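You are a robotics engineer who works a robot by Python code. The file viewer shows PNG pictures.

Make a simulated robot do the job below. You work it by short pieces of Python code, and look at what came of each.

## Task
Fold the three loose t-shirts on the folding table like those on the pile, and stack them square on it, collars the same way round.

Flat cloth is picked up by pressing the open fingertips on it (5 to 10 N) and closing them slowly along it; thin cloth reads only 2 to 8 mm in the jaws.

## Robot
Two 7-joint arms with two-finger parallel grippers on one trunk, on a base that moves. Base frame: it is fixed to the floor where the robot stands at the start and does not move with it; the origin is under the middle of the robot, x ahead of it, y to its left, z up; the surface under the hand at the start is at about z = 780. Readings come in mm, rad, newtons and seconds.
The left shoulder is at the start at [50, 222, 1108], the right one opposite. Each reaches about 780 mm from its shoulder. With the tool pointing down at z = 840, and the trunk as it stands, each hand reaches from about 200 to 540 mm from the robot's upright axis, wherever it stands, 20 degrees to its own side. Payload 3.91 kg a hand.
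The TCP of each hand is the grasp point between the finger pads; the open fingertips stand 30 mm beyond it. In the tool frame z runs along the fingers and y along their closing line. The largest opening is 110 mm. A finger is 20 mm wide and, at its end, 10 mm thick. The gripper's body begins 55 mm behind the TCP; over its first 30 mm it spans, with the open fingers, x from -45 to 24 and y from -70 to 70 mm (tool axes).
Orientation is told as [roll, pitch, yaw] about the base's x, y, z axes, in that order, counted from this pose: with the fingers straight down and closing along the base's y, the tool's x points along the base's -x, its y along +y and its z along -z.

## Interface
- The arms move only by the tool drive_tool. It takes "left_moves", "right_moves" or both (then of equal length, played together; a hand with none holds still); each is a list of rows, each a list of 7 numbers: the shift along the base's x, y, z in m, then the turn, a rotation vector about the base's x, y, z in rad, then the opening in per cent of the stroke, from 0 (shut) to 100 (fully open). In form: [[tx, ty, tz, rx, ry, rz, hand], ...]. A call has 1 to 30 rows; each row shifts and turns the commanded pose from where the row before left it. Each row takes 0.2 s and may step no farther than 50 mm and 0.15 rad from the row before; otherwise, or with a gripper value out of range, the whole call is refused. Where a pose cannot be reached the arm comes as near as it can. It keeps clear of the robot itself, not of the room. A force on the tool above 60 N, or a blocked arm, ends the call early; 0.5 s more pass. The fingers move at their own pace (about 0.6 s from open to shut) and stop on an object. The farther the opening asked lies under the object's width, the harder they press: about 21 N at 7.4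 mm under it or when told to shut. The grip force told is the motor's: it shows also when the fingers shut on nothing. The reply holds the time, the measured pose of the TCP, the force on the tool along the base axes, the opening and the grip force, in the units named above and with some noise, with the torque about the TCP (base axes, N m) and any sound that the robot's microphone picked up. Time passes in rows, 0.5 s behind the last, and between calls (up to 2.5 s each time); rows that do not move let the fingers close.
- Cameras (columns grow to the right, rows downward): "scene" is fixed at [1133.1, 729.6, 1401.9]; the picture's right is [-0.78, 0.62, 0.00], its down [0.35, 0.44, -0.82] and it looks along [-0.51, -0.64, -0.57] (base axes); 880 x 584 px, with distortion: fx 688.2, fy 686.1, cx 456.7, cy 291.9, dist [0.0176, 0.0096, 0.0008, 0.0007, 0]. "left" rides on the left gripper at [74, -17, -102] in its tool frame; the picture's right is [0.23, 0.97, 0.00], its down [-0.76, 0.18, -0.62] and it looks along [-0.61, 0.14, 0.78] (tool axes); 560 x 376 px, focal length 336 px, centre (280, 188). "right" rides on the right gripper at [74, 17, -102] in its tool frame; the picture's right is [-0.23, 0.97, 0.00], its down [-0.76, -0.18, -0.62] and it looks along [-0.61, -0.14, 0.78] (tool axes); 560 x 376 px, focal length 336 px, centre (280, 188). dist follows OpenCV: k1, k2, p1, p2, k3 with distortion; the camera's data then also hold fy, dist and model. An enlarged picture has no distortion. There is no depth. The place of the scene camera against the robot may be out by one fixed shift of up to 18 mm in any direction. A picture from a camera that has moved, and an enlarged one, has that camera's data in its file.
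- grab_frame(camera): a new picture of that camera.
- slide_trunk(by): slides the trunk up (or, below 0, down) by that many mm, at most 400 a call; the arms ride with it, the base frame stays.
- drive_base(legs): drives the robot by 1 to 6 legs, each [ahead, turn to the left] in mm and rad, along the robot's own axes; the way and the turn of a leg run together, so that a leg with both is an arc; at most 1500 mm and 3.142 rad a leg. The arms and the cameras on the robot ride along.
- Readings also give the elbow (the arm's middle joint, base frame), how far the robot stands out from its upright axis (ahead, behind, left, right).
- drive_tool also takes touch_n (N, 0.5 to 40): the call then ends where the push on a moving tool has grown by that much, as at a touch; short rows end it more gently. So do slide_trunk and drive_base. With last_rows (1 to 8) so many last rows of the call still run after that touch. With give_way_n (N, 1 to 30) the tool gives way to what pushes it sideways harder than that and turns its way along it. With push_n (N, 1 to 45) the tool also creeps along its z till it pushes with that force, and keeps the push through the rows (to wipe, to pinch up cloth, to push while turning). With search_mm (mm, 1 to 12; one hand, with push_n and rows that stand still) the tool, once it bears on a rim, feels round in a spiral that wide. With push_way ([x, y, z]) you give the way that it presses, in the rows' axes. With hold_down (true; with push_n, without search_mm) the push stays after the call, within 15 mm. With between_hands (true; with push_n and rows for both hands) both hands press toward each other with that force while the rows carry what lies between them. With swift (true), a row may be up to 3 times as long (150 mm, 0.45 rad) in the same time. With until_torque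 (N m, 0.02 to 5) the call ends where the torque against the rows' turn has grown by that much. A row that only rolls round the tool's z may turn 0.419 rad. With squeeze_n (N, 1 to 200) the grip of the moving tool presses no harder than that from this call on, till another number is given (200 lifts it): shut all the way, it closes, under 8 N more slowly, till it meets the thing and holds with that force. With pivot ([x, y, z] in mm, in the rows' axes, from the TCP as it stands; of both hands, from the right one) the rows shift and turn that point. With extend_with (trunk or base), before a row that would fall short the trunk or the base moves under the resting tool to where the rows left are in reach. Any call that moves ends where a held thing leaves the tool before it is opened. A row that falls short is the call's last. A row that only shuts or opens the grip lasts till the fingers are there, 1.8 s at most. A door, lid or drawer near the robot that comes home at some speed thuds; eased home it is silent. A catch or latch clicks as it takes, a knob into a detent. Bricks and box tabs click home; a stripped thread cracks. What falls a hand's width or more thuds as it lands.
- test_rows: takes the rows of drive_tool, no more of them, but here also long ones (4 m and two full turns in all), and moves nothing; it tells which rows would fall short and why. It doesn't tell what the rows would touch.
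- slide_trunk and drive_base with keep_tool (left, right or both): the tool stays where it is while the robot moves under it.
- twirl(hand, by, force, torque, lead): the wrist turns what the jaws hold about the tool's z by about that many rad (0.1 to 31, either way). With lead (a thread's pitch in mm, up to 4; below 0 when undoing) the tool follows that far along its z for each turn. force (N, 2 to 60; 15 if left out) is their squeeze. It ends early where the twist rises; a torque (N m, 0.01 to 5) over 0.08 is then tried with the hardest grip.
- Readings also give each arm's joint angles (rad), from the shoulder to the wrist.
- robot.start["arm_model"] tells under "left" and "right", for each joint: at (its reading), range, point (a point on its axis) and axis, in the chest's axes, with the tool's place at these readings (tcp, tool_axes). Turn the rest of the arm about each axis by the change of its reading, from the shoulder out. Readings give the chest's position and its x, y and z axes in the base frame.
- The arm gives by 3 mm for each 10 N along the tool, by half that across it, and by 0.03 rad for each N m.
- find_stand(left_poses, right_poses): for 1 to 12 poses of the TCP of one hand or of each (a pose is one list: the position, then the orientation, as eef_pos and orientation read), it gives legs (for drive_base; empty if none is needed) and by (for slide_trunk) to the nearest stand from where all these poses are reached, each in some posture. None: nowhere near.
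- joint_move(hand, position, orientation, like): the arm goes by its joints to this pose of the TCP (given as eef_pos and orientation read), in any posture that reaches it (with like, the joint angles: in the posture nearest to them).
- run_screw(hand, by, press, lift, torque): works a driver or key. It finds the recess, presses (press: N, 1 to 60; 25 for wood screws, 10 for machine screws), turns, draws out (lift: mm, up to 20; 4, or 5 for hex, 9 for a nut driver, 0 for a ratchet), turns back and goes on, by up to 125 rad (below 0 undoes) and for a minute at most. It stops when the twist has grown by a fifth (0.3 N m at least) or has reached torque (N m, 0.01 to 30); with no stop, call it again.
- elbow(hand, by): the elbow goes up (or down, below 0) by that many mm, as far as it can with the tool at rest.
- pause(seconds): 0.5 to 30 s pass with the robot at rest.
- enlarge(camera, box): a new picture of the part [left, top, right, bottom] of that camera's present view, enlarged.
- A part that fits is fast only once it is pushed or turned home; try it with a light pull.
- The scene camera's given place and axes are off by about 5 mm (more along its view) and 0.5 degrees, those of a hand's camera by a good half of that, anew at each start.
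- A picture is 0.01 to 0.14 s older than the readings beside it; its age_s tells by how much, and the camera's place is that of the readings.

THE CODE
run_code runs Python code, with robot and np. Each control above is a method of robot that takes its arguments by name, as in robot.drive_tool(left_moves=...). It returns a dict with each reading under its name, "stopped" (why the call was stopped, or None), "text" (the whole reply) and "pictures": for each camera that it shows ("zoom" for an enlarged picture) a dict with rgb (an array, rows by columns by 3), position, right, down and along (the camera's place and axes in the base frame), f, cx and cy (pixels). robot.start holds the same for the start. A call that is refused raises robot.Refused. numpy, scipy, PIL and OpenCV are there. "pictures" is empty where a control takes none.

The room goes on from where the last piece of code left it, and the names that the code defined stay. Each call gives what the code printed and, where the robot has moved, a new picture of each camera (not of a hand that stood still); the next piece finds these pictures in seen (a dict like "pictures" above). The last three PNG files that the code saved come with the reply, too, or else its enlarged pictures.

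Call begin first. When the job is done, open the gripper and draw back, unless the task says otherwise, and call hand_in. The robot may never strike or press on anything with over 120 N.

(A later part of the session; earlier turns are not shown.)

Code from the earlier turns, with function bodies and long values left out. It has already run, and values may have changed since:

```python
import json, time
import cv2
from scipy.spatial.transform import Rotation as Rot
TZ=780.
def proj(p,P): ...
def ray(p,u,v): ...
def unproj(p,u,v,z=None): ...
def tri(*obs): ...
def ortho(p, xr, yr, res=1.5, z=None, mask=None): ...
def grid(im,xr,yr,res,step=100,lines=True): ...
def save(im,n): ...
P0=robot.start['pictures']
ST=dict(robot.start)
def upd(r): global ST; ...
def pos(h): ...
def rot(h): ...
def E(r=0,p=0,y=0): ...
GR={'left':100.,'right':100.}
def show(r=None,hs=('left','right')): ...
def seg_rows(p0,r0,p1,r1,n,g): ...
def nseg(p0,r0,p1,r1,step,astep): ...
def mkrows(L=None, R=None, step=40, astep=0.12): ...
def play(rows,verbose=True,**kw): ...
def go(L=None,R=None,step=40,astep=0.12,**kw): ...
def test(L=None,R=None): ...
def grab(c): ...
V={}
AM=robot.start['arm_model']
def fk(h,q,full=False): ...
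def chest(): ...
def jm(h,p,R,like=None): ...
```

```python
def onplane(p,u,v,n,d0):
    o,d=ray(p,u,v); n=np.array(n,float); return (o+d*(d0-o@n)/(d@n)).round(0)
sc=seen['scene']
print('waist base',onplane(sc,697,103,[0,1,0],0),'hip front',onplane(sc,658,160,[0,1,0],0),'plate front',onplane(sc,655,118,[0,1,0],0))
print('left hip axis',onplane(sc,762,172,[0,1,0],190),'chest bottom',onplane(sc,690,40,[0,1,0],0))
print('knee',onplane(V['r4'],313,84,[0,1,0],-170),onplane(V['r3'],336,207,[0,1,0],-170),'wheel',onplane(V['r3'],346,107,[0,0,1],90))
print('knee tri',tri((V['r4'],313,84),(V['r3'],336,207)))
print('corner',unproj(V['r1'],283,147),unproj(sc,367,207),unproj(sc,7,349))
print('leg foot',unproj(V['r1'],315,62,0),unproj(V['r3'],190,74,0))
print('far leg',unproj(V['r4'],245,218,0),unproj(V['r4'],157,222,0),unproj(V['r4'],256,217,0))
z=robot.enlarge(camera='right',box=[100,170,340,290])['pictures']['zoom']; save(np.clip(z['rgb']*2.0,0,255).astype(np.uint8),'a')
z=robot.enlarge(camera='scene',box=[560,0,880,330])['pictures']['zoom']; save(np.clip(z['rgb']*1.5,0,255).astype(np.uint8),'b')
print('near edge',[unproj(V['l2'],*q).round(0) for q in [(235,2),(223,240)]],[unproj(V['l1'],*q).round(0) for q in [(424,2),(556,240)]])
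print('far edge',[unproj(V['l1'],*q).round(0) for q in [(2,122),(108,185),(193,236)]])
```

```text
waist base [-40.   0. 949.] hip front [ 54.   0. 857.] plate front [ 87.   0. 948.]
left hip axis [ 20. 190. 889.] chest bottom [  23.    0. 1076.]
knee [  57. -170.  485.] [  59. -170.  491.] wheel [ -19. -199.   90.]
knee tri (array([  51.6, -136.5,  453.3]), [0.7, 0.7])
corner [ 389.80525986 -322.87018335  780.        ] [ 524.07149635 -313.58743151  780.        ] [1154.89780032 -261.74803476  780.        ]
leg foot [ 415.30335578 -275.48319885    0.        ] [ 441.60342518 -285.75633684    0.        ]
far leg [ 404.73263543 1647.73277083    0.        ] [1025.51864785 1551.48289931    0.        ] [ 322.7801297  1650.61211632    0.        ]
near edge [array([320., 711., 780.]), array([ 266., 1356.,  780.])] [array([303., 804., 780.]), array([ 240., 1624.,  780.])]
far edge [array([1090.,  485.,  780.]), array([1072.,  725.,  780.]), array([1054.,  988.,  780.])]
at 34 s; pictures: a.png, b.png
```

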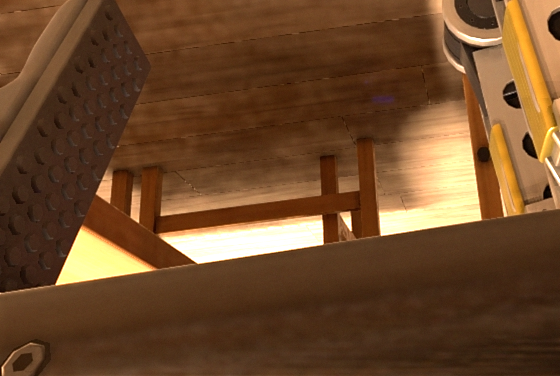

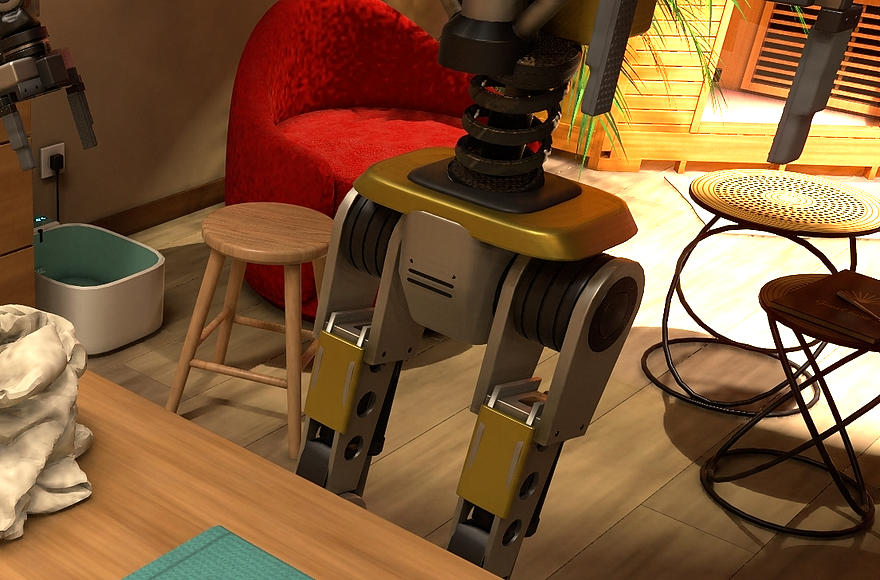

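```python
TH=np.radians(4.3); RT=Rot.from_euler('z',TH); MT=RT.as_matrix()
def toT(v): return MT.T@np.asarray(v,float)
def toB(v): return MT@np.asarray(v,float)
def pos(h): return toT(ST[h+'_eef_pos'])
def rot(h): return RT.inv()*Rot.from_euler('xyz',ST[h+'_orientation'])
def frc(h): return toT(ST[h+'_wrist_force'])
def base():
    x,y,a=ST['robot x, y, heading']; p=toT([x,y,0]); return np.array([p[0],p[1],np.degrees(a-TH)])
def camT(p):
    q=dict(p)
    for k in('position','right','down','along'): q[k]=toT(p[k])
    return q
def grab(c): return camT(robot.grab_frame(camera=c)['pictures'][c])
def zoom(c,box): return camT(robot.enlarge(camera=c,box=[int(b) for b in box])['pictures']['zoom'])
def show(hs=('left','right')):
    for h in hs:
        print(h,'pos',pos(h).round(1),'ori',rot(h).as_euler('xyz',degrees=True).round(1),'F',frc(h).round(1),'w',ST[h+'_gripper_width'],'gf',ST[h+'_gripper_force'],'elb',toT(ST[h+'_elbow']).round(0),'q',np.round(ST[h+'_joint angles'],2))
    print('t',ST['time'],'base',base().round(1),'chestz',ST['chest position'][2],'stopped',ST['stopped'],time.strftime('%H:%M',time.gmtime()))
def rowsB(rs): return [[float(x) for x in (*toB(q[:3]),*toB(q[3:6]),q[6])] for q in rs]
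def extras(r):
    e=[l for l in r['text'].split('\n') if not any(l.startswith(k) for k in ('time','left_','right_','trunk travel','robot x','stands out','chest','left joints allow','right joints allow'))]
    if e: print('  >',' | '.join(e))
def play(rows,verbose=True,**kw):
    hs=list(rows); N=len(rows[hs[0]]); r=None
    for i in range(0,N,30):
        a={h+'_moves':rowsB(rows[h][i:i+30]) for h in hs}
        r=upd(robot.drive_tool(**a,**kw))
        for h in hs: GR[h]=rows[h][min(i+29,N-1)][6]
        if verbose: extras(r)
        if r['stopped']:
            if verbose: print('  STOP',r['stopped'])
            break
    return r
def test(L=None,R=None):
    rows=mkrows(L,R,1000,3)
    r=robot.test_rows(**{h+'_moves':rowsB(rows[h]) for h in rows})
    print('  test:',r['text']); return 'every row is in reach' in r['text']
def jm(h,p,R,like=None):
    kw={} if like is None else {'like':[float(x) for x in like]}
    r=upd(robot.joint_move(hand=h,position=[float(x) for x in toB(p)],orientation=[float(x) for x in (RT*R).as_euler('xyz')],**kw)); extras(r); return r
def trunk(z,**kw):
    d=z-ST['chest position'][2]
    d=float(np.clip(d,ST['trunk travel left (down, up)'][0],ST['trunk travel left (down, up)'][1]))
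    if abs(d)<3: return
    r=upd(robot.slide_trunk(by=d,**kw)); extras(r)
    if r['stopped']: print('  STOP',r['stopped'])
def wrap(a): return (a+180)%360-180
def legs(ls,**kw):
    r=upd(robot.drive_base(legs=[[float(a),float(np.radians(b))] for a,b in ls],**kw)); extras(r)
    if r['stopped']: print('  STOP',r['stopped'])
    return r
def goto(U,Vv,hd=0,back=False):
    b=base(); d=np.array([U,Vv])-b[:2]; a=np.degrees(np.arctan2(d[1],d[0])); L=np.linalg.norm(d)
    if back: a+=180; L=-L
    return legs([[0,wrap(a-b[2])],[L,0],[0,wrap(hd-a)]])
for k in V: V[k]=camT(V[k])
P0={k:camT(v) for k,v in P0.items()}
go(R=[([150,-560,1000],E(0,0,80)),([250,-480,1150],E(0,0,30)),([350,-330,1200],E(0,0,0))])
go(L=[([350,330,1200],E())])
show()
t0=time.time(); goto(80,480,0); show(); print(time.time()-t0)
```

```text
left pos [ 350.3  330.7 1198.9] ori [-0.1  0.5  0.1] F [-0.4 -1.   0.4] w 109.9 gf 0.0 elb [ 102.  480. 1380.] q [ 0.01  2.04  0.25  2.04  2.1  -1.58  0.6 ]
right pos [ 350.2 -331.  1199.7] ori [0.1 0.1 0.1] F [-0.6  0.   0.2] w 109.8 gf 0.2 elb [  90. -443. 1438.] q [-0.26  2.32  0.38  1.94  2.26 -1.36  0.46]
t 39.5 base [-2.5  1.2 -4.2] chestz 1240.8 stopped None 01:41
left pos [ 407.   836.2 1199.1] ori [-0.3  0.2  4.6] F [-0.6  0.6  0.5] w 109.9 gf 0.1 elb [ 153.  967. 1378.] q [ 0.01  2.03  0.25  2.04  2.1  -1.58  0.6 ]
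right pos [ 460.3  177.3 1198.4] ori [0.2 0.1 4.6] F [ 0.4 -0.4 -1. ] w 109.8 gf 0.0 elb [ 211.   45. 1435.] q [-0.26  2.32  0.38  1.93  2.26 -1.36  0.46]
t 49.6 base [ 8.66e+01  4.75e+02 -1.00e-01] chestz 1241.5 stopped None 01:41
3.7005345821380615
at 50 s; pictures: scene, right, left
```

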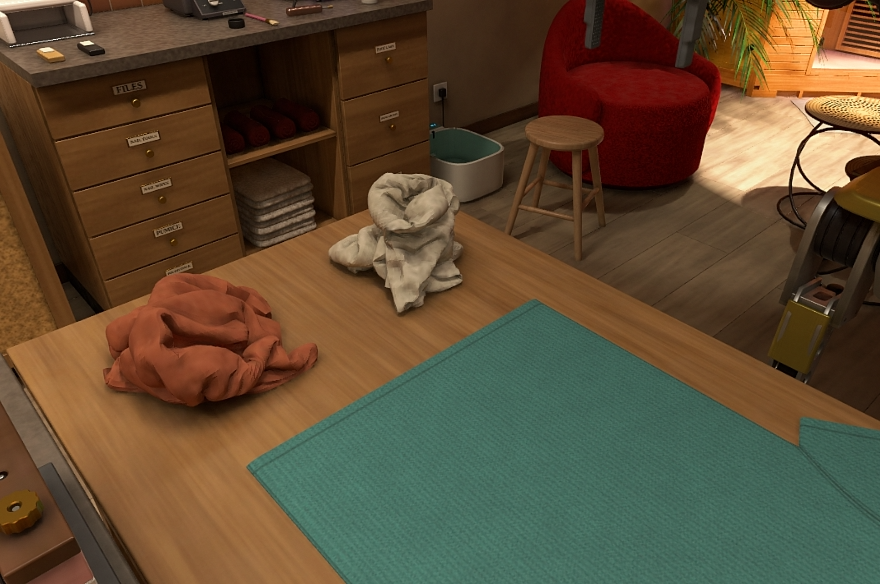

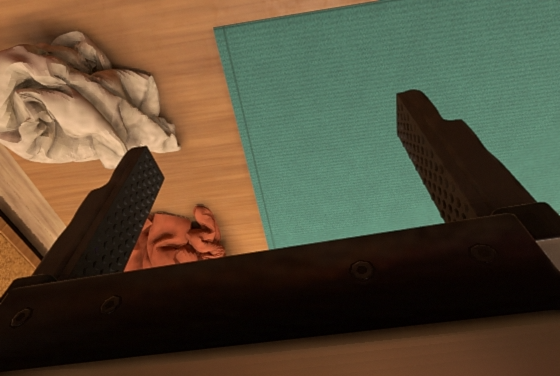

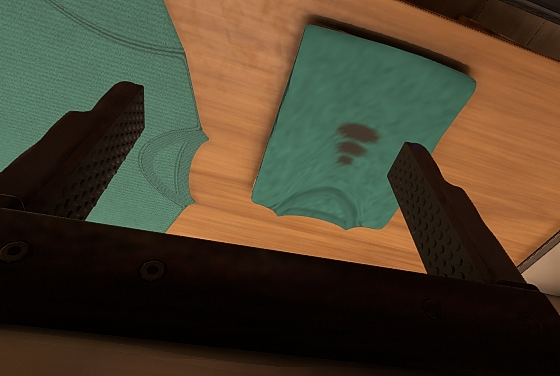

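```python
np.set_printoptions(suppress=True,precision=2)
V['p1']=camT(seen['left'])
go(L=[([400,980,1150],E(0,0,0))]); V['p2']=grab('left'); show(['left'])
z1=zoom('left',[150,0,450,230])
go(L=[([520,800,950],E(0,-20,80))]); V['p3']=grab('left'); show(['left'])
save(V['p2']['rgb'],'a'); save(z1['rgb'],'b')
```

```text
left pos [ 400.8  978.8 1151.1] ori [ 0.2  0.1 -0.2] F [ 0.1  0.1 -0.3] w 109.9 gf 0.1 elb [ 115.  992. 1314.] q [ 0.52  1.84 -0.39  1.79  1.83 -1.65  0.11]
t 51.4 base [ 86.6 475.   -0.1] chestz 1243.0 stopped None 01:42
left pos [519.3 802.2 949.2] ori [  0.  -19.9  80.2] F [ 0.4 -0.   0.7] w 109.9 gf 0.0 elb [ 283.  914. 1092.] q [ 0.73  0.84 -0.83  1.81  0.75 -1.9   2.05]
t 54.3 base [ 86.6 475.   -0.1] chestz 1240.2 stopped None 01:42
at 54 s; pictures: scene, left, a.png, b.png
```

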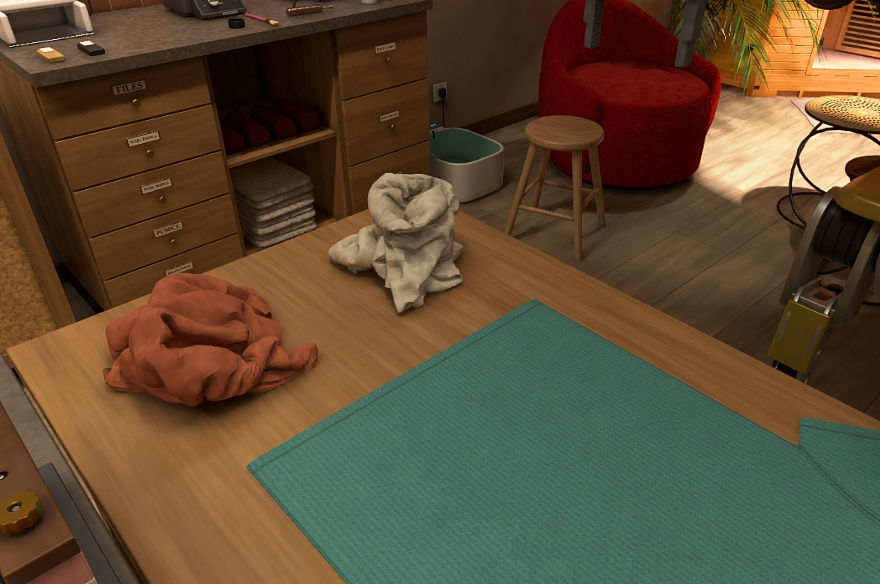

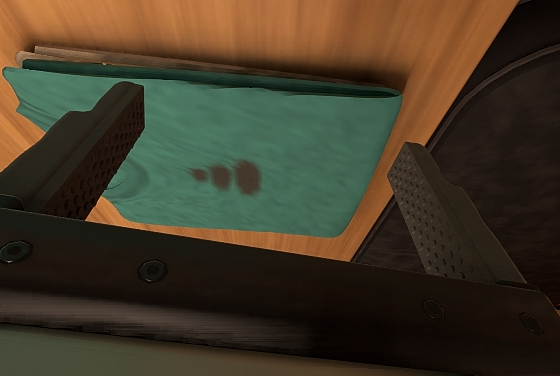

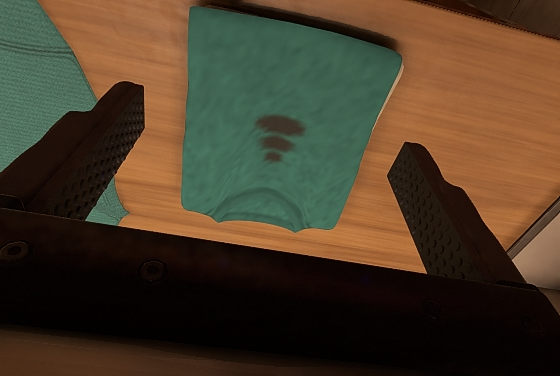

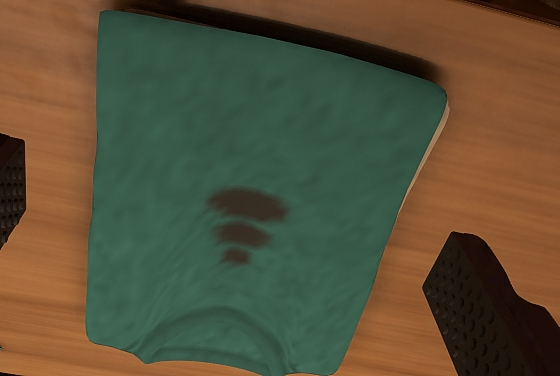

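```python
print('print big',tri((V['p1'],357,133),(V['p2'],280,126),(V['p3'],248,177)))
print('print small',tri((V['p1'],346,160),(V['p2'],273,157),(V['p3'],199,175)))
print('near right',tri((V['p1'],308,25),(V['p2'],191,7),(V['p3'],402,96)))
print('far right',tri((V['p1'],252,200),(V['p2'],182,207),(V['p3'],3,70)))
z1=zoom('left',[0,20,210,130]); z2=zoom('left',[200,40,420,130])
save(np.clip(np.vstack([z1['rgb'],z2['rgb']])*1.4,0,255).astype(np.uint8),'a')
xr,yr=(330,830),(780,1280)
ims=[]
for k in ['p1','p2']:
    im,ok=ortho(V[k],xr,yr,0.9,z=815); ims.append(grid(im,xr,yr,0.9,50))
save(np.hstack(ims),'b')
```

```text
print big (array([ 557.7, 1015.2,  813. ]), [1.4, 0.9, 0.5])
print small (array([ 612.2, 1017.8,  814.4]), [3.4, 2.0, 2.0])
near right (array([429.5, 880. , 812.4]), [2.6, 2.2, 1.4])
far right (array([746.1, 884.6, 818.2]), [3.3, 1.5, 2.1])
at 54 s; pictures: a.png, b.png
```

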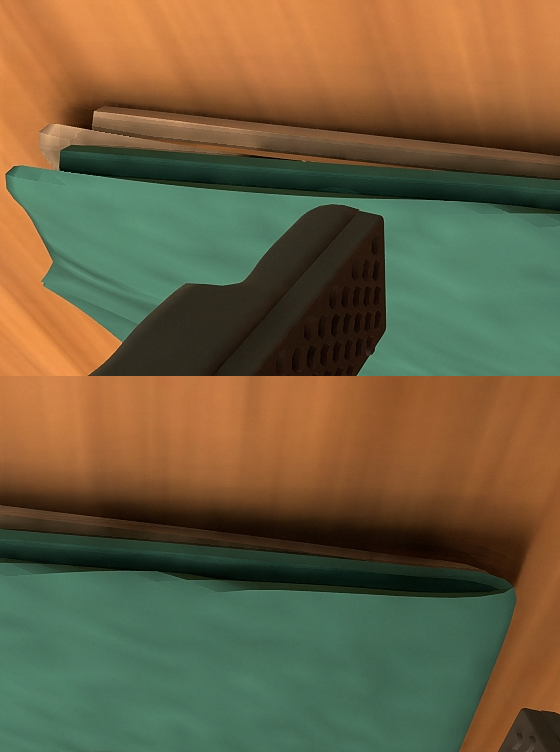

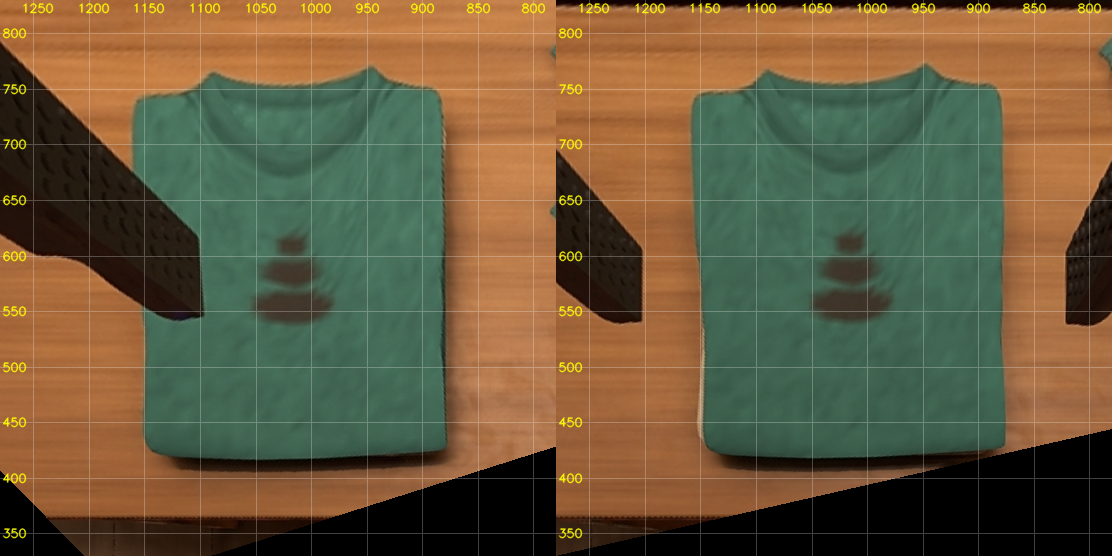

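```python
def mkmask(polys):
    m=np.ones((376,560),np.uint8)
    for p in polys: cv2.fillPoly(m,[np.array(p,np.int32)],0)
    return cv2.erode(m,np.ones((7,7),np.uint8),borderValue=1)
MK={'left':mkmask([[(0,172),(63,110),(93,106),(111,83),(135,79),(146,87),(146,130),(85,222),(0,222)],[(0,206),(530,279),(560,292),(560,376),(0,376)],[(386,175),(404,140),(427,145),(446,182),(466,187),(502,245),(533,285),(425,277)]]),
    'right':mkmask([[(0,295),(15,275),(32,270),(80,198),(105,182),(125,149),(148,144),(166,176),(125,274)],[(395,92),(418,87),(441,117),(466,119),(532,200),(560,203),(560,228),(445,226),(395,135)],[(0,288),(560,205),(560,376),(0,376)]])}
def gr(h):
    p=grab(h); p['h']=h; return p
def mosaic(ps,xr,yr,res=1.0,z=None,gain=1.25):
    z=TZ+2 if z is None else z
    out=None
    for p in ps:
        h=p.get('h'); m=MK[h] if h in MK else np.ones(p['rgb'].shape[:2],np.uint8)
        im,ok=ortho(p,xr,yr,res,z,m)
        xs=np.arange(xr[1],xr[0],-res); ys=np.arange(yr[1],yr[0],-res); X,Y=np.meshgrid(xs,ys,indexing='ij')
        c=p['position']; d2=(X-c[0])**2+(Y-c[1])**2+(c[2]-z)**2
        q=proj(p,np.stack([X,Y,np.full_like(X,z)],-1))[...,2]
        w=p['f']**2*(c[2]-z)/np.maximum(q,1)**3*((c[2]-z)**2/d2)**1.5*ok
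        if h not in MK: w=w*0.3
        if out is None: out=im.copy(); W=w
        else:
            s=w>W; out[s]=im[s]; W=np.maximum(W,w)
    return np.clip(out*gain,0,255).astype(np.uint8)
def mos(ps,xr=(300,1180),yr=(-380,900),res=1.1,n='a',z=None,step=100,gain=1.25):
    im=mosaic(ps,xr,yr,res,z,gain); save(grid(im,xr,yr,res,step),n); return im
go(L=[([480,760,1150],E(0,0,30)),([520,680,1250],E(0,0,0))],R=[(None,None),([520,280,1250],E(0,0,0))]); show()
ps=[gr('left'),gr('right')]
go(L=[([560,680,1250],E(0,-18,0))],R=[([560,280,1250],E(0,-18,0))]); ps+=[gr('left'),gr('right')]
go(L=[([470,640,1250],E(0,14,0))],R=[([470,280,1250],E(0,14,0))]); ps+=[gr('left'),gr('right')]; show()
mos(ps,yr=(-100,1200));G0=ps
```

```text
left pos [ 518.9  679.7 1251.7] ori [-0.3 -0.3 -0. ] F [-0.7 -0.2 -1.3] w 109.9 gf 0.0 elb [ 345.  889. 1348.] q [ 2.04  0.74 -1.56  1.62  1.95 -1.87  0.93]
right pos [ 521.1  281.4 1250.4] ori [ 0.1  0.  -0. ] F [-0.4  0.6 -0.1] w 109.8 gf 0.1 elb [ 306.   89. 1422.] q [-0.7   2.49  1.01  1.61  2.22 -1.59  0.77]
t 57.9 base [ 86.6 475.   -0.1] chestz 1241.6 stopped None 01:42
left pos [ 469.2  638.  1250.8] ori [ 0.1 14.   0.1] F [0.7 0.7 0.2] w 109.9 gf 0.0 elb [ 345.  864. 1377.] q [ 2.14  0.64 -1.71  1.62  2.26 -1.88  1.04]
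right pos [ 468.9  277.9 1250.5] ori [-0.3 13.9 -0.1] F [ 0.4 -0.4  0.3] w 109.8 gf 0.0 elb [ 301.   86. 1422.] q [-0.69  2.48  0.98  1.65  2.4  -1.75  0.79]
t 60.6 base [ 86.6 475.   -0.1] chestz 1239.9 stopped None 01:43
at 61 s; pictures: scene, right, left, a.png
```

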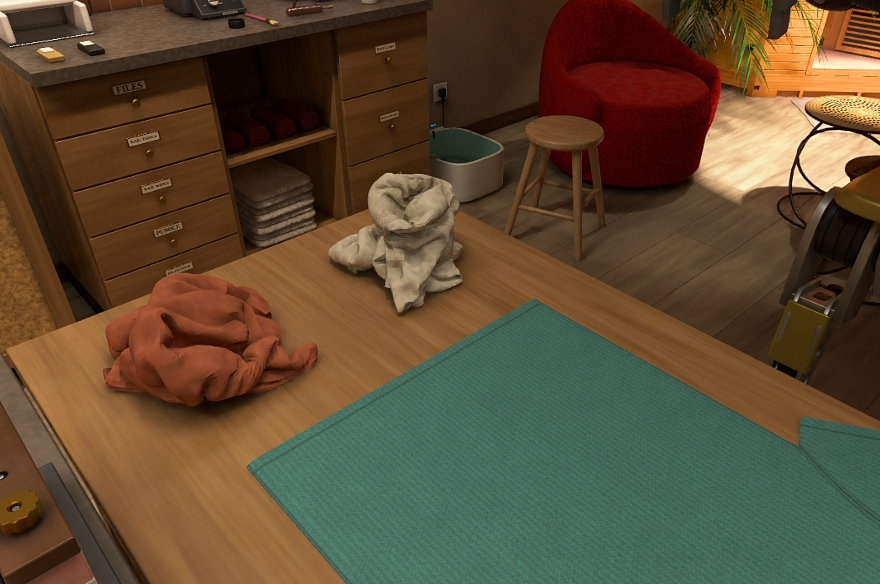

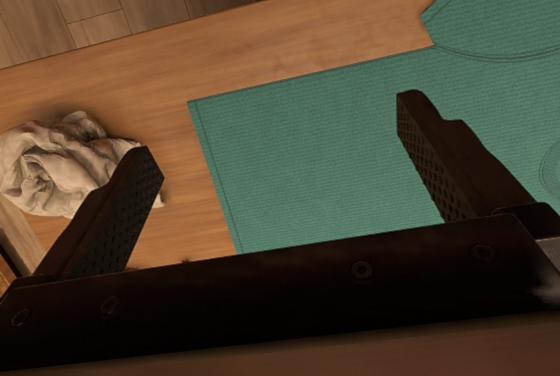

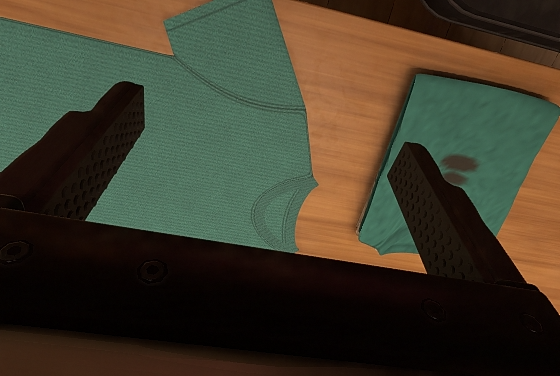

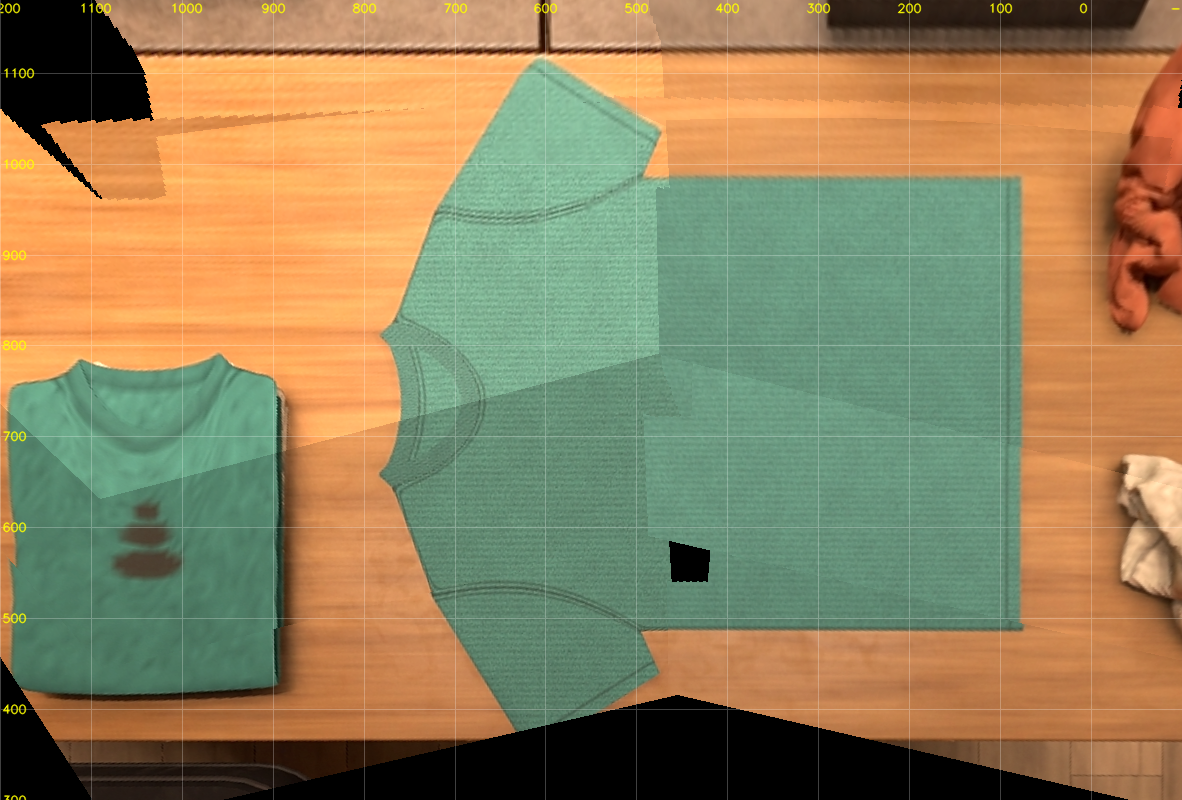

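```python
go(L=[([450,740,1200],E())],R=[([450,250,1200],E())])
legs([[110,0]]); show()
trunk(1090); show()
test(L=[([736,742,860],E(0,0,0))])
go(L=[([736,742,860],E(0,0,0),45)]); show(['left'])
```

```text
left pos [ 562.2  740.  1198.5] ori [-0.2  0.1 -0.1] F [-0.1  0.2  0.6] w 109.9 gf 0.0 elb [ 378.  954. 1326.] q [ 2.15  1.08 -1.74  2.    1.96 -1.76  0.93]
right pos [ 561.3  249.7 1199.3] ori [ 0.   0.2 -0.1] F [ 0.6  0.2 -0.1] w 109.8 gf 0.1 elb [ 369.   34. 1393.] q [-0.61  2.24  0.93  2.    2.14 -1.52  0.9 ]
t 63.2 base [200.1 481.2   0.3] chestz 1241.7 stopped None 01:44
left pos [ 561.3  740.6 1047.4] ori [-0.2  0.  -0.1] F [0.  0.  0.2] w 109.9 gf 0.0 elb [ 378.  956. 1174.] q [ 2.15  1.08 -1.74  2.    1.96 -1.76  0.93]
right pos [ 561.3  250.3 1049. ] ori [0.1 0.2 0.1] F [ 0.1 -0.3 -0.8] w 109.8 gf 0.0 elb [ 370.   33. 1245.] q [-0.61  2.24  0.93  2.01  2.13 -1.52  0.9 ]
t 65.6 base [200.6 481.2   0.3] chestz 1090.9 stopped None 01:44
  test: every row is in reach
left pos [736.6 741.8 857.4] ori [-0.2  0.2 -0.2] F [-0.9  0.3  0.4] w 49.5 gf 0.1 elb [ 485.  876. 1103.] q [ 1.66  0.68 -1.87  1.27  1.72 -1.37  0.55]
t 67.5 base [200.6 481.2   0.3] chestz 1087.4 stopped None 01:44
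at 68 s; pictures: scene, right, left
```

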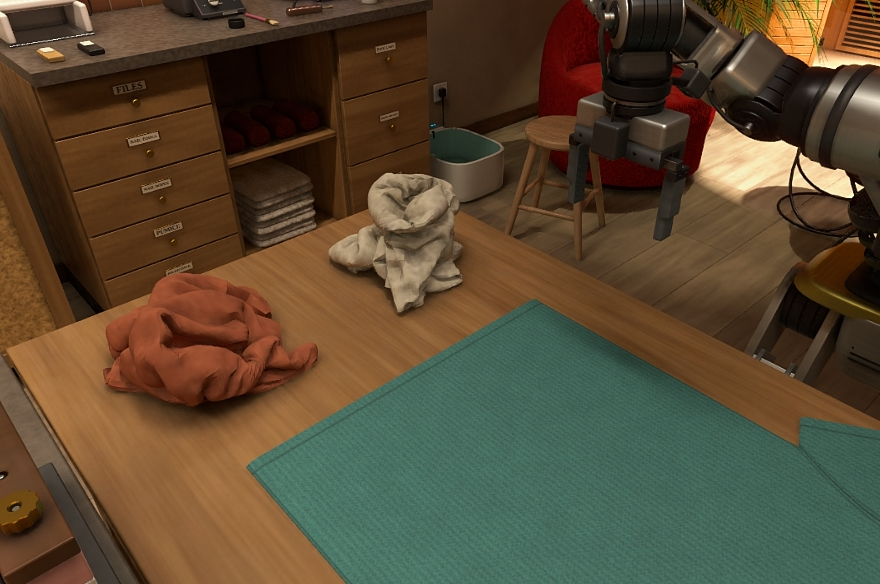

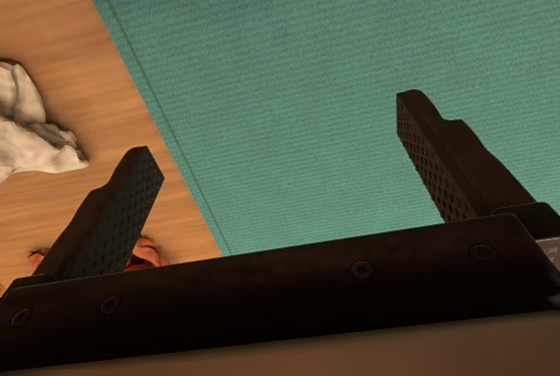

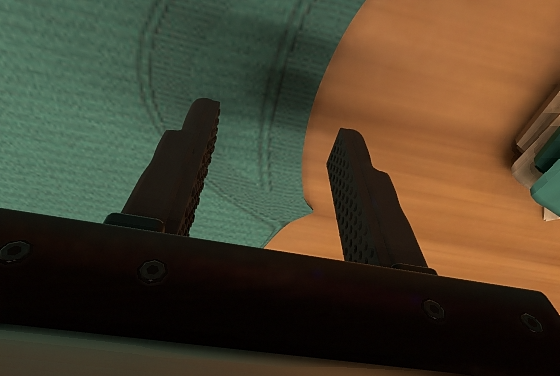

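```python
go(L=[([736,738,822],None,45)])
r=go(L=[([736,738,800],None,45)],step=2,touch_n=3); show(['left'])
pa=grab('left')
t0=time.time()
rows={'left':[[0,0,0,0,0,0,45]]*3+[[0,0,0,0,0,0,g] for g in np.linspace(45,0,12)]+[[0,0,0,0,0,0,0]]*3}
r=play(rows,push_n=7); show(['left']); print(time.time()-t0)
save(pa['rgb'],'a')
```

```text
> stopped in row 8 (left hand): the force on the tool changed by as much as was asked; the commanded pose now lies on the row's line, as far along as the tool got
  STOP stopped in row 8 (left hand): the force on the tool changed by as much as was asked; the commanded pose now lies on the row's line, as far along as the tool got
left pos [735.6 737.8 812.2] ori [-0.2  0.  -0.2] F [ 0.5 -0.2  1.7] w 49.8 gf 0.5 elb [ 492.  870. 1087.] q [ 1.6   0.65 -1.92  1.24  1.71 -1.26  0.56]
t 70.4 base [198.4 483.1   0.4] chestz 1086.1 stopped stopped in row 8 (left hand): the force on the tool changed by as much as was asked; the commanded pose now lies on the row's line, as far along as the tool got 01:44
left pos [736.4 736.7 810.6] ori [-0.3  0.1 -0.2] F [ 0.1 -0.4  7.6] w 2.1 gf 21.0 elb [ 493.  872. 1085.] q [ 1.59  0.65 -1.91  1.24  1.7  -1.26  0.56]
t 77.2 base [198.4 483.1   0.4] chestz 1086.1 stopped None 01:45
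41.24364137649536
at 77 s; pictures: scene, left, a.png
```

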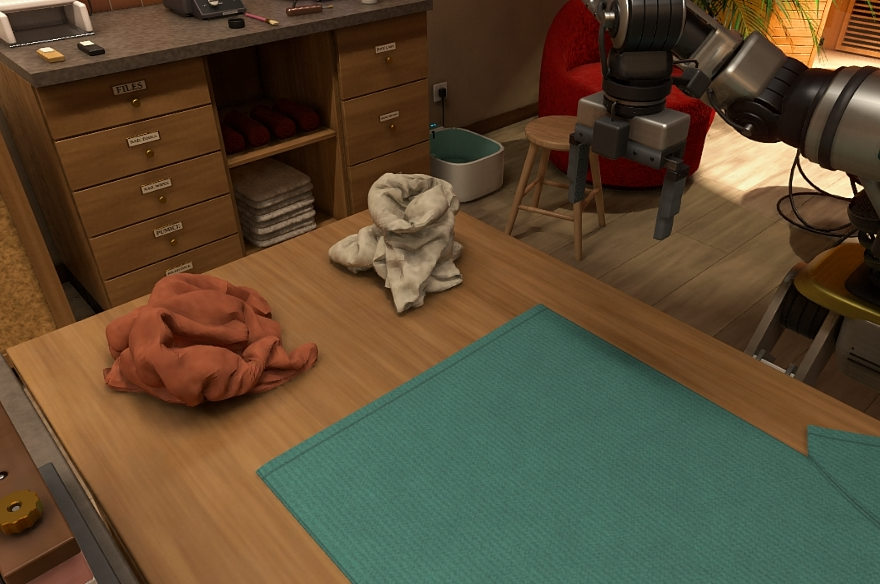

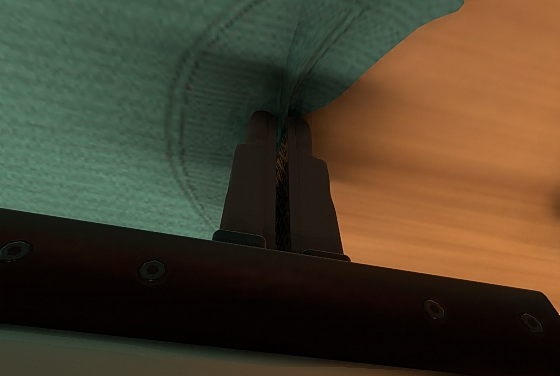

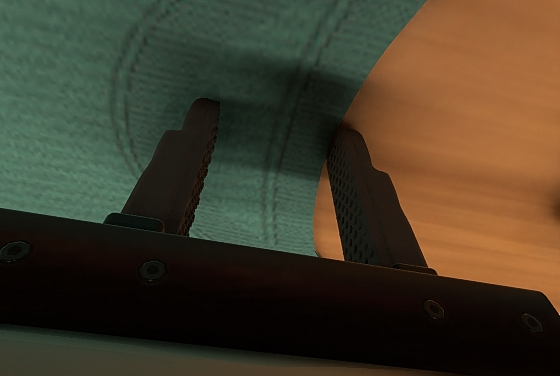

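```python
t0=time.time()
go(L=[([736,720,860],None,0),([736,660,905],None,0),([736,560,900],None,0),([736,500,880],None,0)],step=25); show(['left']); print(time.time()-t0)
```

```text
left pos [734.8 503.3 876.8] ori [-0.2  0.2 -0.2] F [-0.2 -0.2 -0.9] w 2.1 gf 20.8 elb [ 543.  714. 1104.] q [ 1.65  0.1  -1.8   1.02  1.76 -1.42  0.89]
t 80.4 base [198.3 483.1   0.4] chestz 1085.7 stopped None 01:45
22.311461448669434
at 80 s; pictures: scene, left
```

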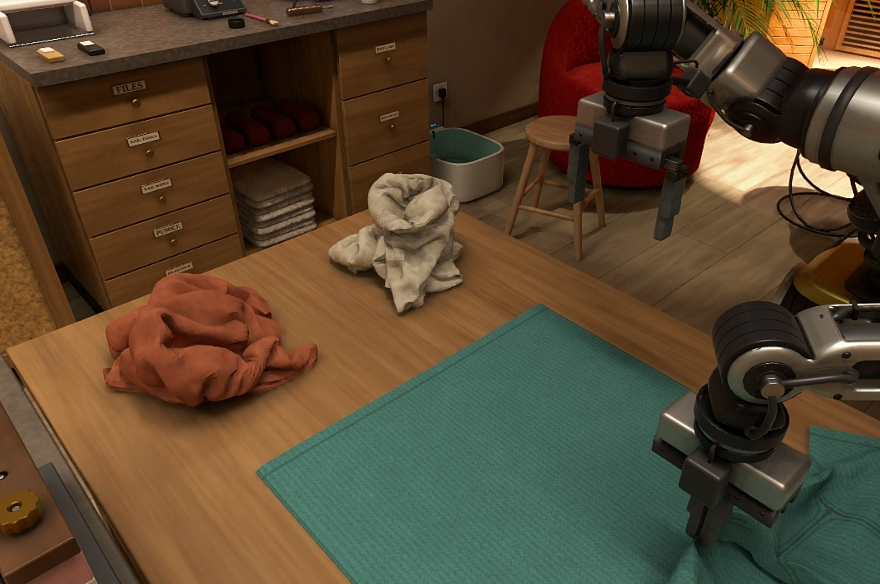

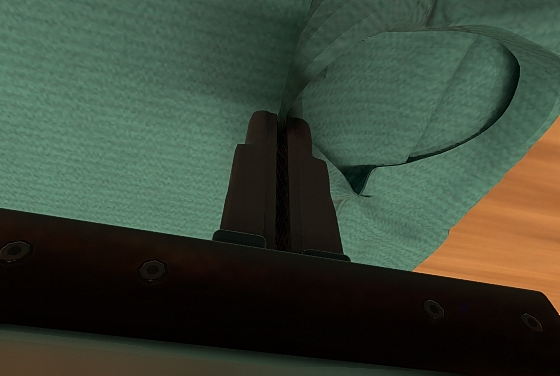

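```python
z1=zoom('left',[260,0,560,230]); save(z1['rgb'],'a')
test(R=[([520,330,1050],E(0,0,50))])
go(R=[([520,330,1050],E(0,-5,50))]); show(['right'])
```

```text
test: every row is in reach
right pos [ 520.4  330.9 1048.3] ori [ 0.  -5.  50.2] F [ 0.4 -0.1  0.1] w 109.8 gf 0.0 elb [ 393.   56. 1249.] q [-0.69  2.33  1.16  2.17  2.17 -1.4   0.34]
t 83.3 base [198.3 483.1   0.4] chestz 1086.5 stopped None 01:46
at 83 s; pictures: scene, right, a.png
```

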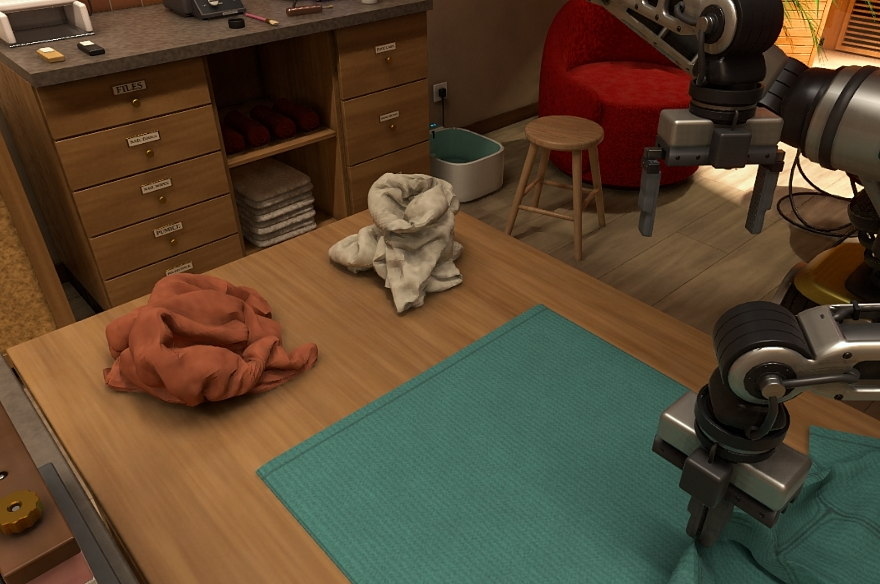

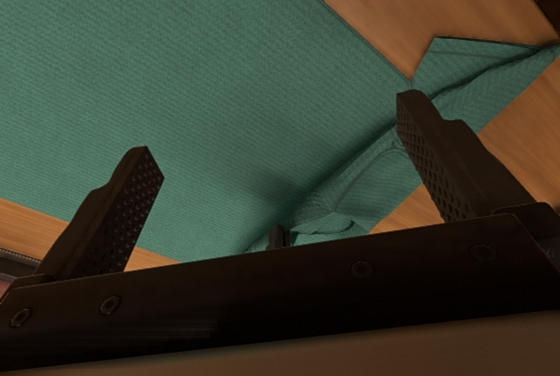

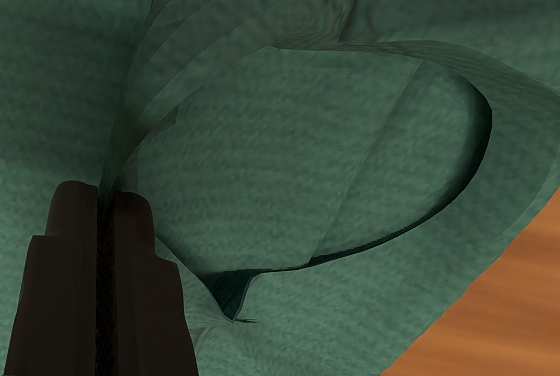

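```python
go(L=[([736,560,900],None,0),([736,660,890],None,0)],step=25); a=grab('left'); ar=zoom('right',[250,80,560,260])
go(L=[([736,725,850],None,0)],step=20); b=grab('left')
save(np.vstack([a['rgb'],b['rgb']]),'a')
go(R=[([560,480,980],E(0,-10,50))]); show()
save(zoom('right',[150,60,450,260])['rgb'],'b')
```

```text
> right hand out of reach, approached as far as the arm can: row 4 (row 4: joint 1, 2 at its end (1 is at the shoulder); short by 36.0 mm and 0.017 rad)
left pos [735.2 724.8 850.2] ori [-0.2  0.2 -0.2] F [ 0.6  0.7 -0.4] w 2.1 gf 21.2 elb [ 493.  870. 1100.] q [ 1.66  0.65 -1.88  1.28  1.72 -1.35  0.59]
right pos [ 542.6  418.  1007.6] ori [-0.2 -8.1 49.3] F [-0.  -0.3 -0.5] w 109.8 gf 0.1 elb [ 485.  112. 1192.] q [-1.15  2.56  1.52  2.09  1.88 -1.45  0.65]
t 88.2 base [198.3 483.1   0.4] chestz 1085.3 stopped None 01:47
at 88 s; pictures: scene, right, left, a.png, b.png
```

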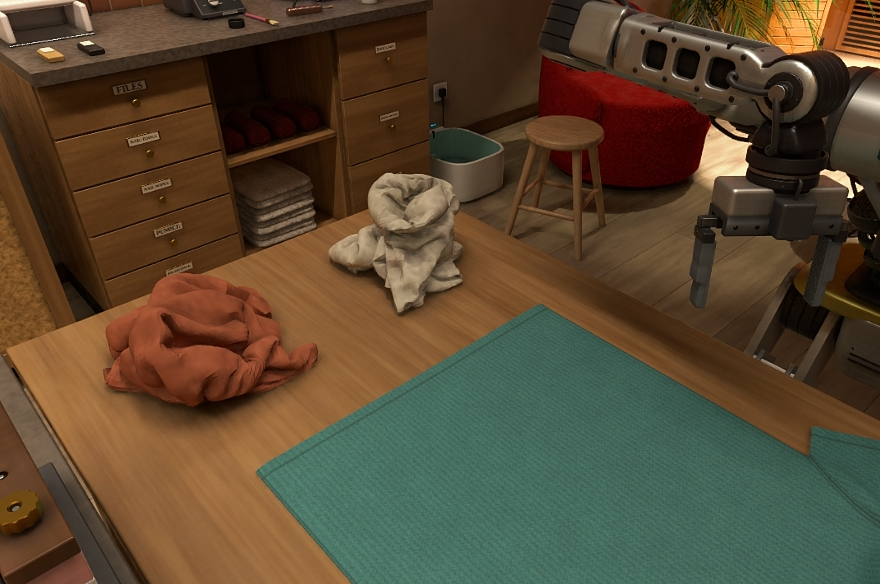

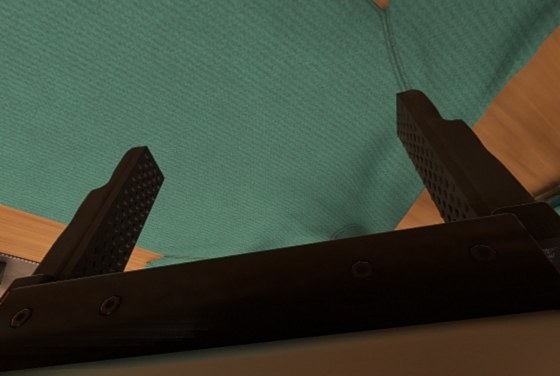

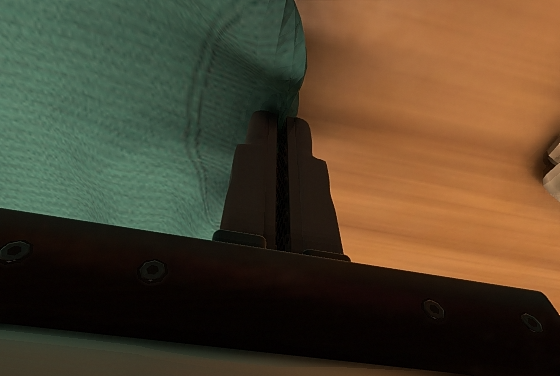

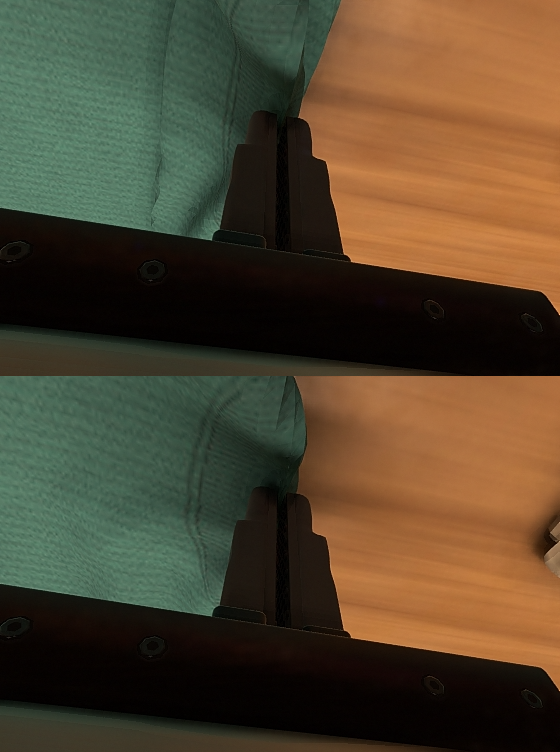

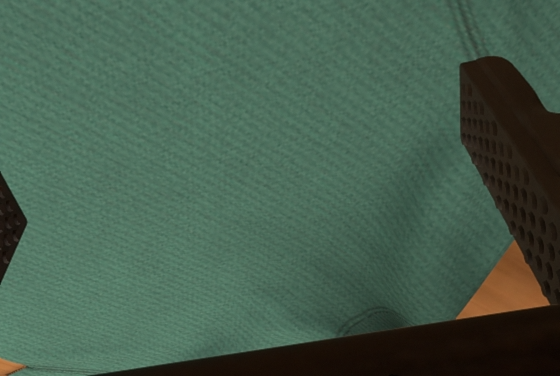

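```python
go(R=[([540,280,1080],E(0,0,0))])
go(L=[([736,738,825],None,0),([736,745,814],None,0)],step=10)
go(L=[([736,745,814],None,30)]); a=grab('left')
go(L=[([736,750,860],None,30)],step=15)
go(L=[([700,740,950],None,100),([560,720,1100],None,100)])
trunk(1240)
def survey(Vl=None,Vr=None,pitches=((560,-18),(520,0),(470,14)),z=1250):
    b=base(); Vl=b[1]+200 if Vl is None else Vl; Vr=b[1]-200 if Vr is None else Vr
    ps=[]
    for U,pt in pitches:
        U=U-87+b[0]
        go(L=[([U,Vl,z],E(0,pt,0),100)],R=[([U,Vr,z],E(0,pt,0),100)]); ps+=[gr('left'),gr('right')]
    return ps
ps=survey(pitches=((500,-8),(440,22))); mos(ps,yr=(-100,1000),res=1.0); show()
```

```text
left pos [ 552.4  682.8 1249.5] ori [-0.2 22.  -0.2] F [ 0.4 -0.2 -0.2] w 109.5 gf 0.1 elb [ 433.  895. 1369.] q [ 2.19  0.76 -1.79  1.67  2.36 -1.97  0.99]
right pos [ 551.5  284.3 1251.5] ori [-0.  22.2  0.1] F [-1.1 -0.1 -0.5] w 109.8 gf 0.2 elb [ 425.   76. 1394.] q [-0.81  2.43  1.16  1.67  2.44 -1.88  0.92]
t 100.6 base [198.4 483.1   0.4] chestz 1240.1 stopped None 01:48
at 101 s; pictures: scene, right, left, a.png
```

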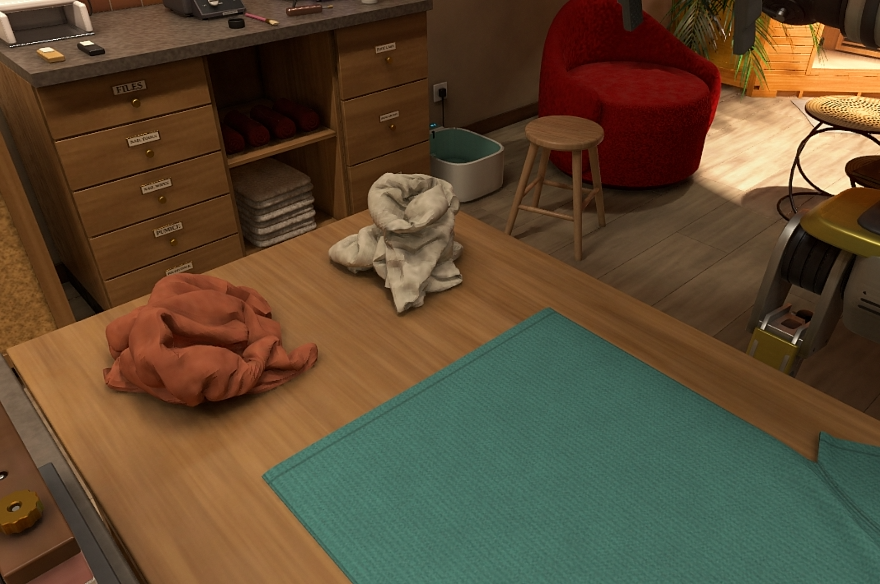

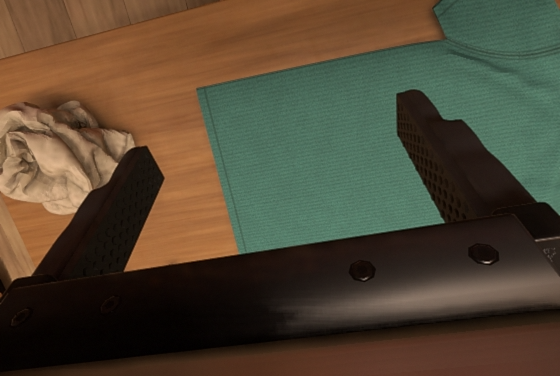

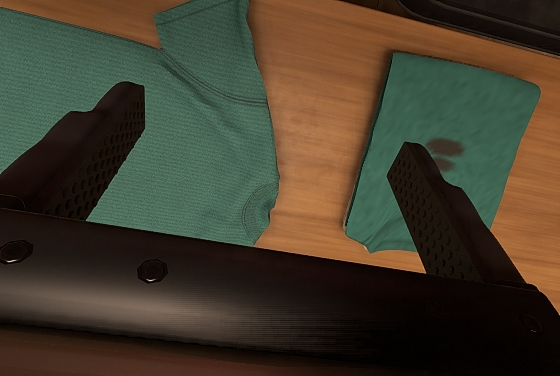

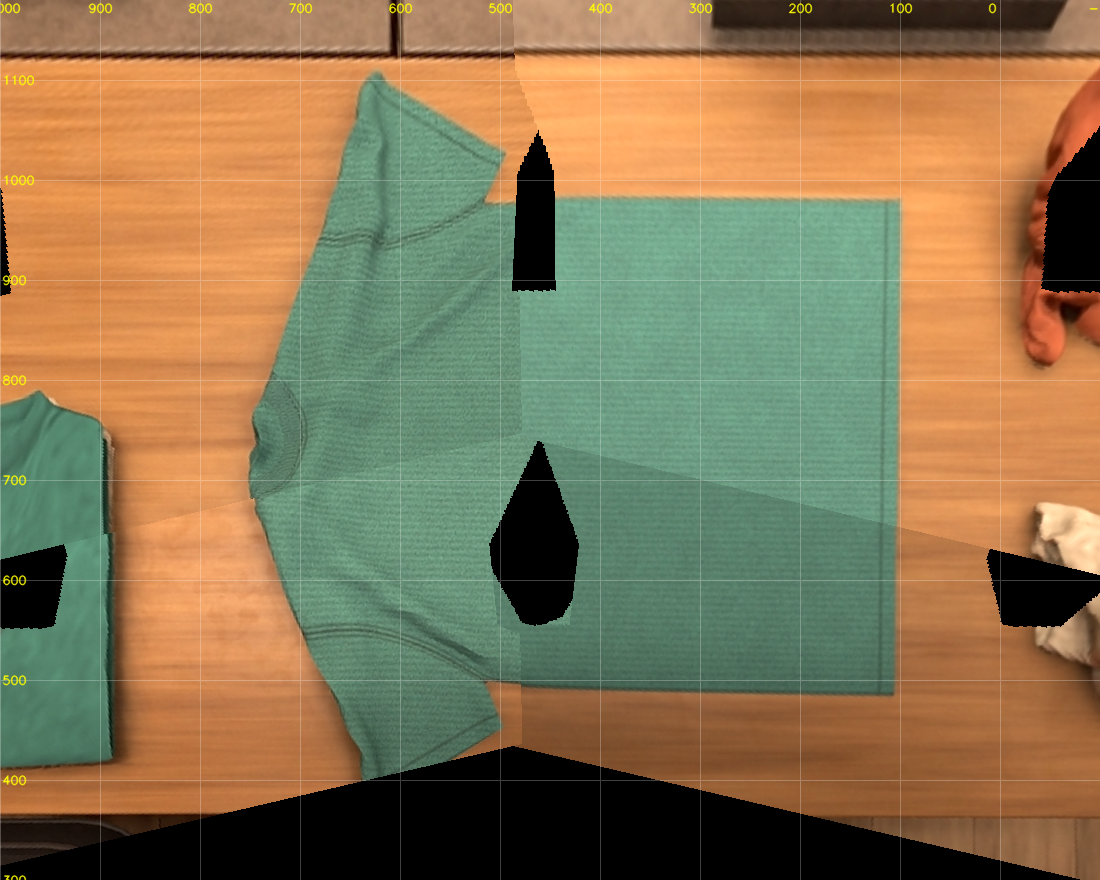

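```python
go(L=[([520,730,1200],E())],R=[([520,230,1200],E())])
legs([[-120,0]]); trunk(1100)
ok=test(R=[([300,100,950],E(0,0,0)),([260,60,770],E(0,-25,0))])
if ok:
    go(R=[([300,100,950],E(0,0,0)),([260,60,770],E(0,-25,0))]); a=gr('right'); show(['right'])
    go(R=[([260,60,700],E(0,-50,0))]); b=gr('right'); show(['right'])
    save(np.clip(np.vstack([a['rgb'],b['rgb']])*1.6,0,255).astype(np.uint8),'a')
```

```text
test: every row is in reach
right pos [262.   60.1 769.3] ori [ -0.1 -24.6   0.3] F [ 1.2  0.2 -0.1] w 109.8 gf 0.1 elb [-82. 171. 908.] q [-0.87  0.24  0.85  2.37  0.91 -1.35 -0.35]
t 109.5 base [ 77.6 478.8   0.1] chestz 1099.5 stopped None 01:51
right pos [257.9  59.1 699.9] ori [  0.2 -50.8  -0.1] F [ 0.7 -0.3 -0.4] w 109.8 gf 0.2 elb [-91. 252. 895.] q [-0.87 -0.03  0.79  2.03  1.37 -0.79 -1.13]
t 110.8 base [ 77.6 478.8   0.1] chestz 1100.6 stopped None 01:51
at 111 s; pictures: scene, right, left, a.png
```

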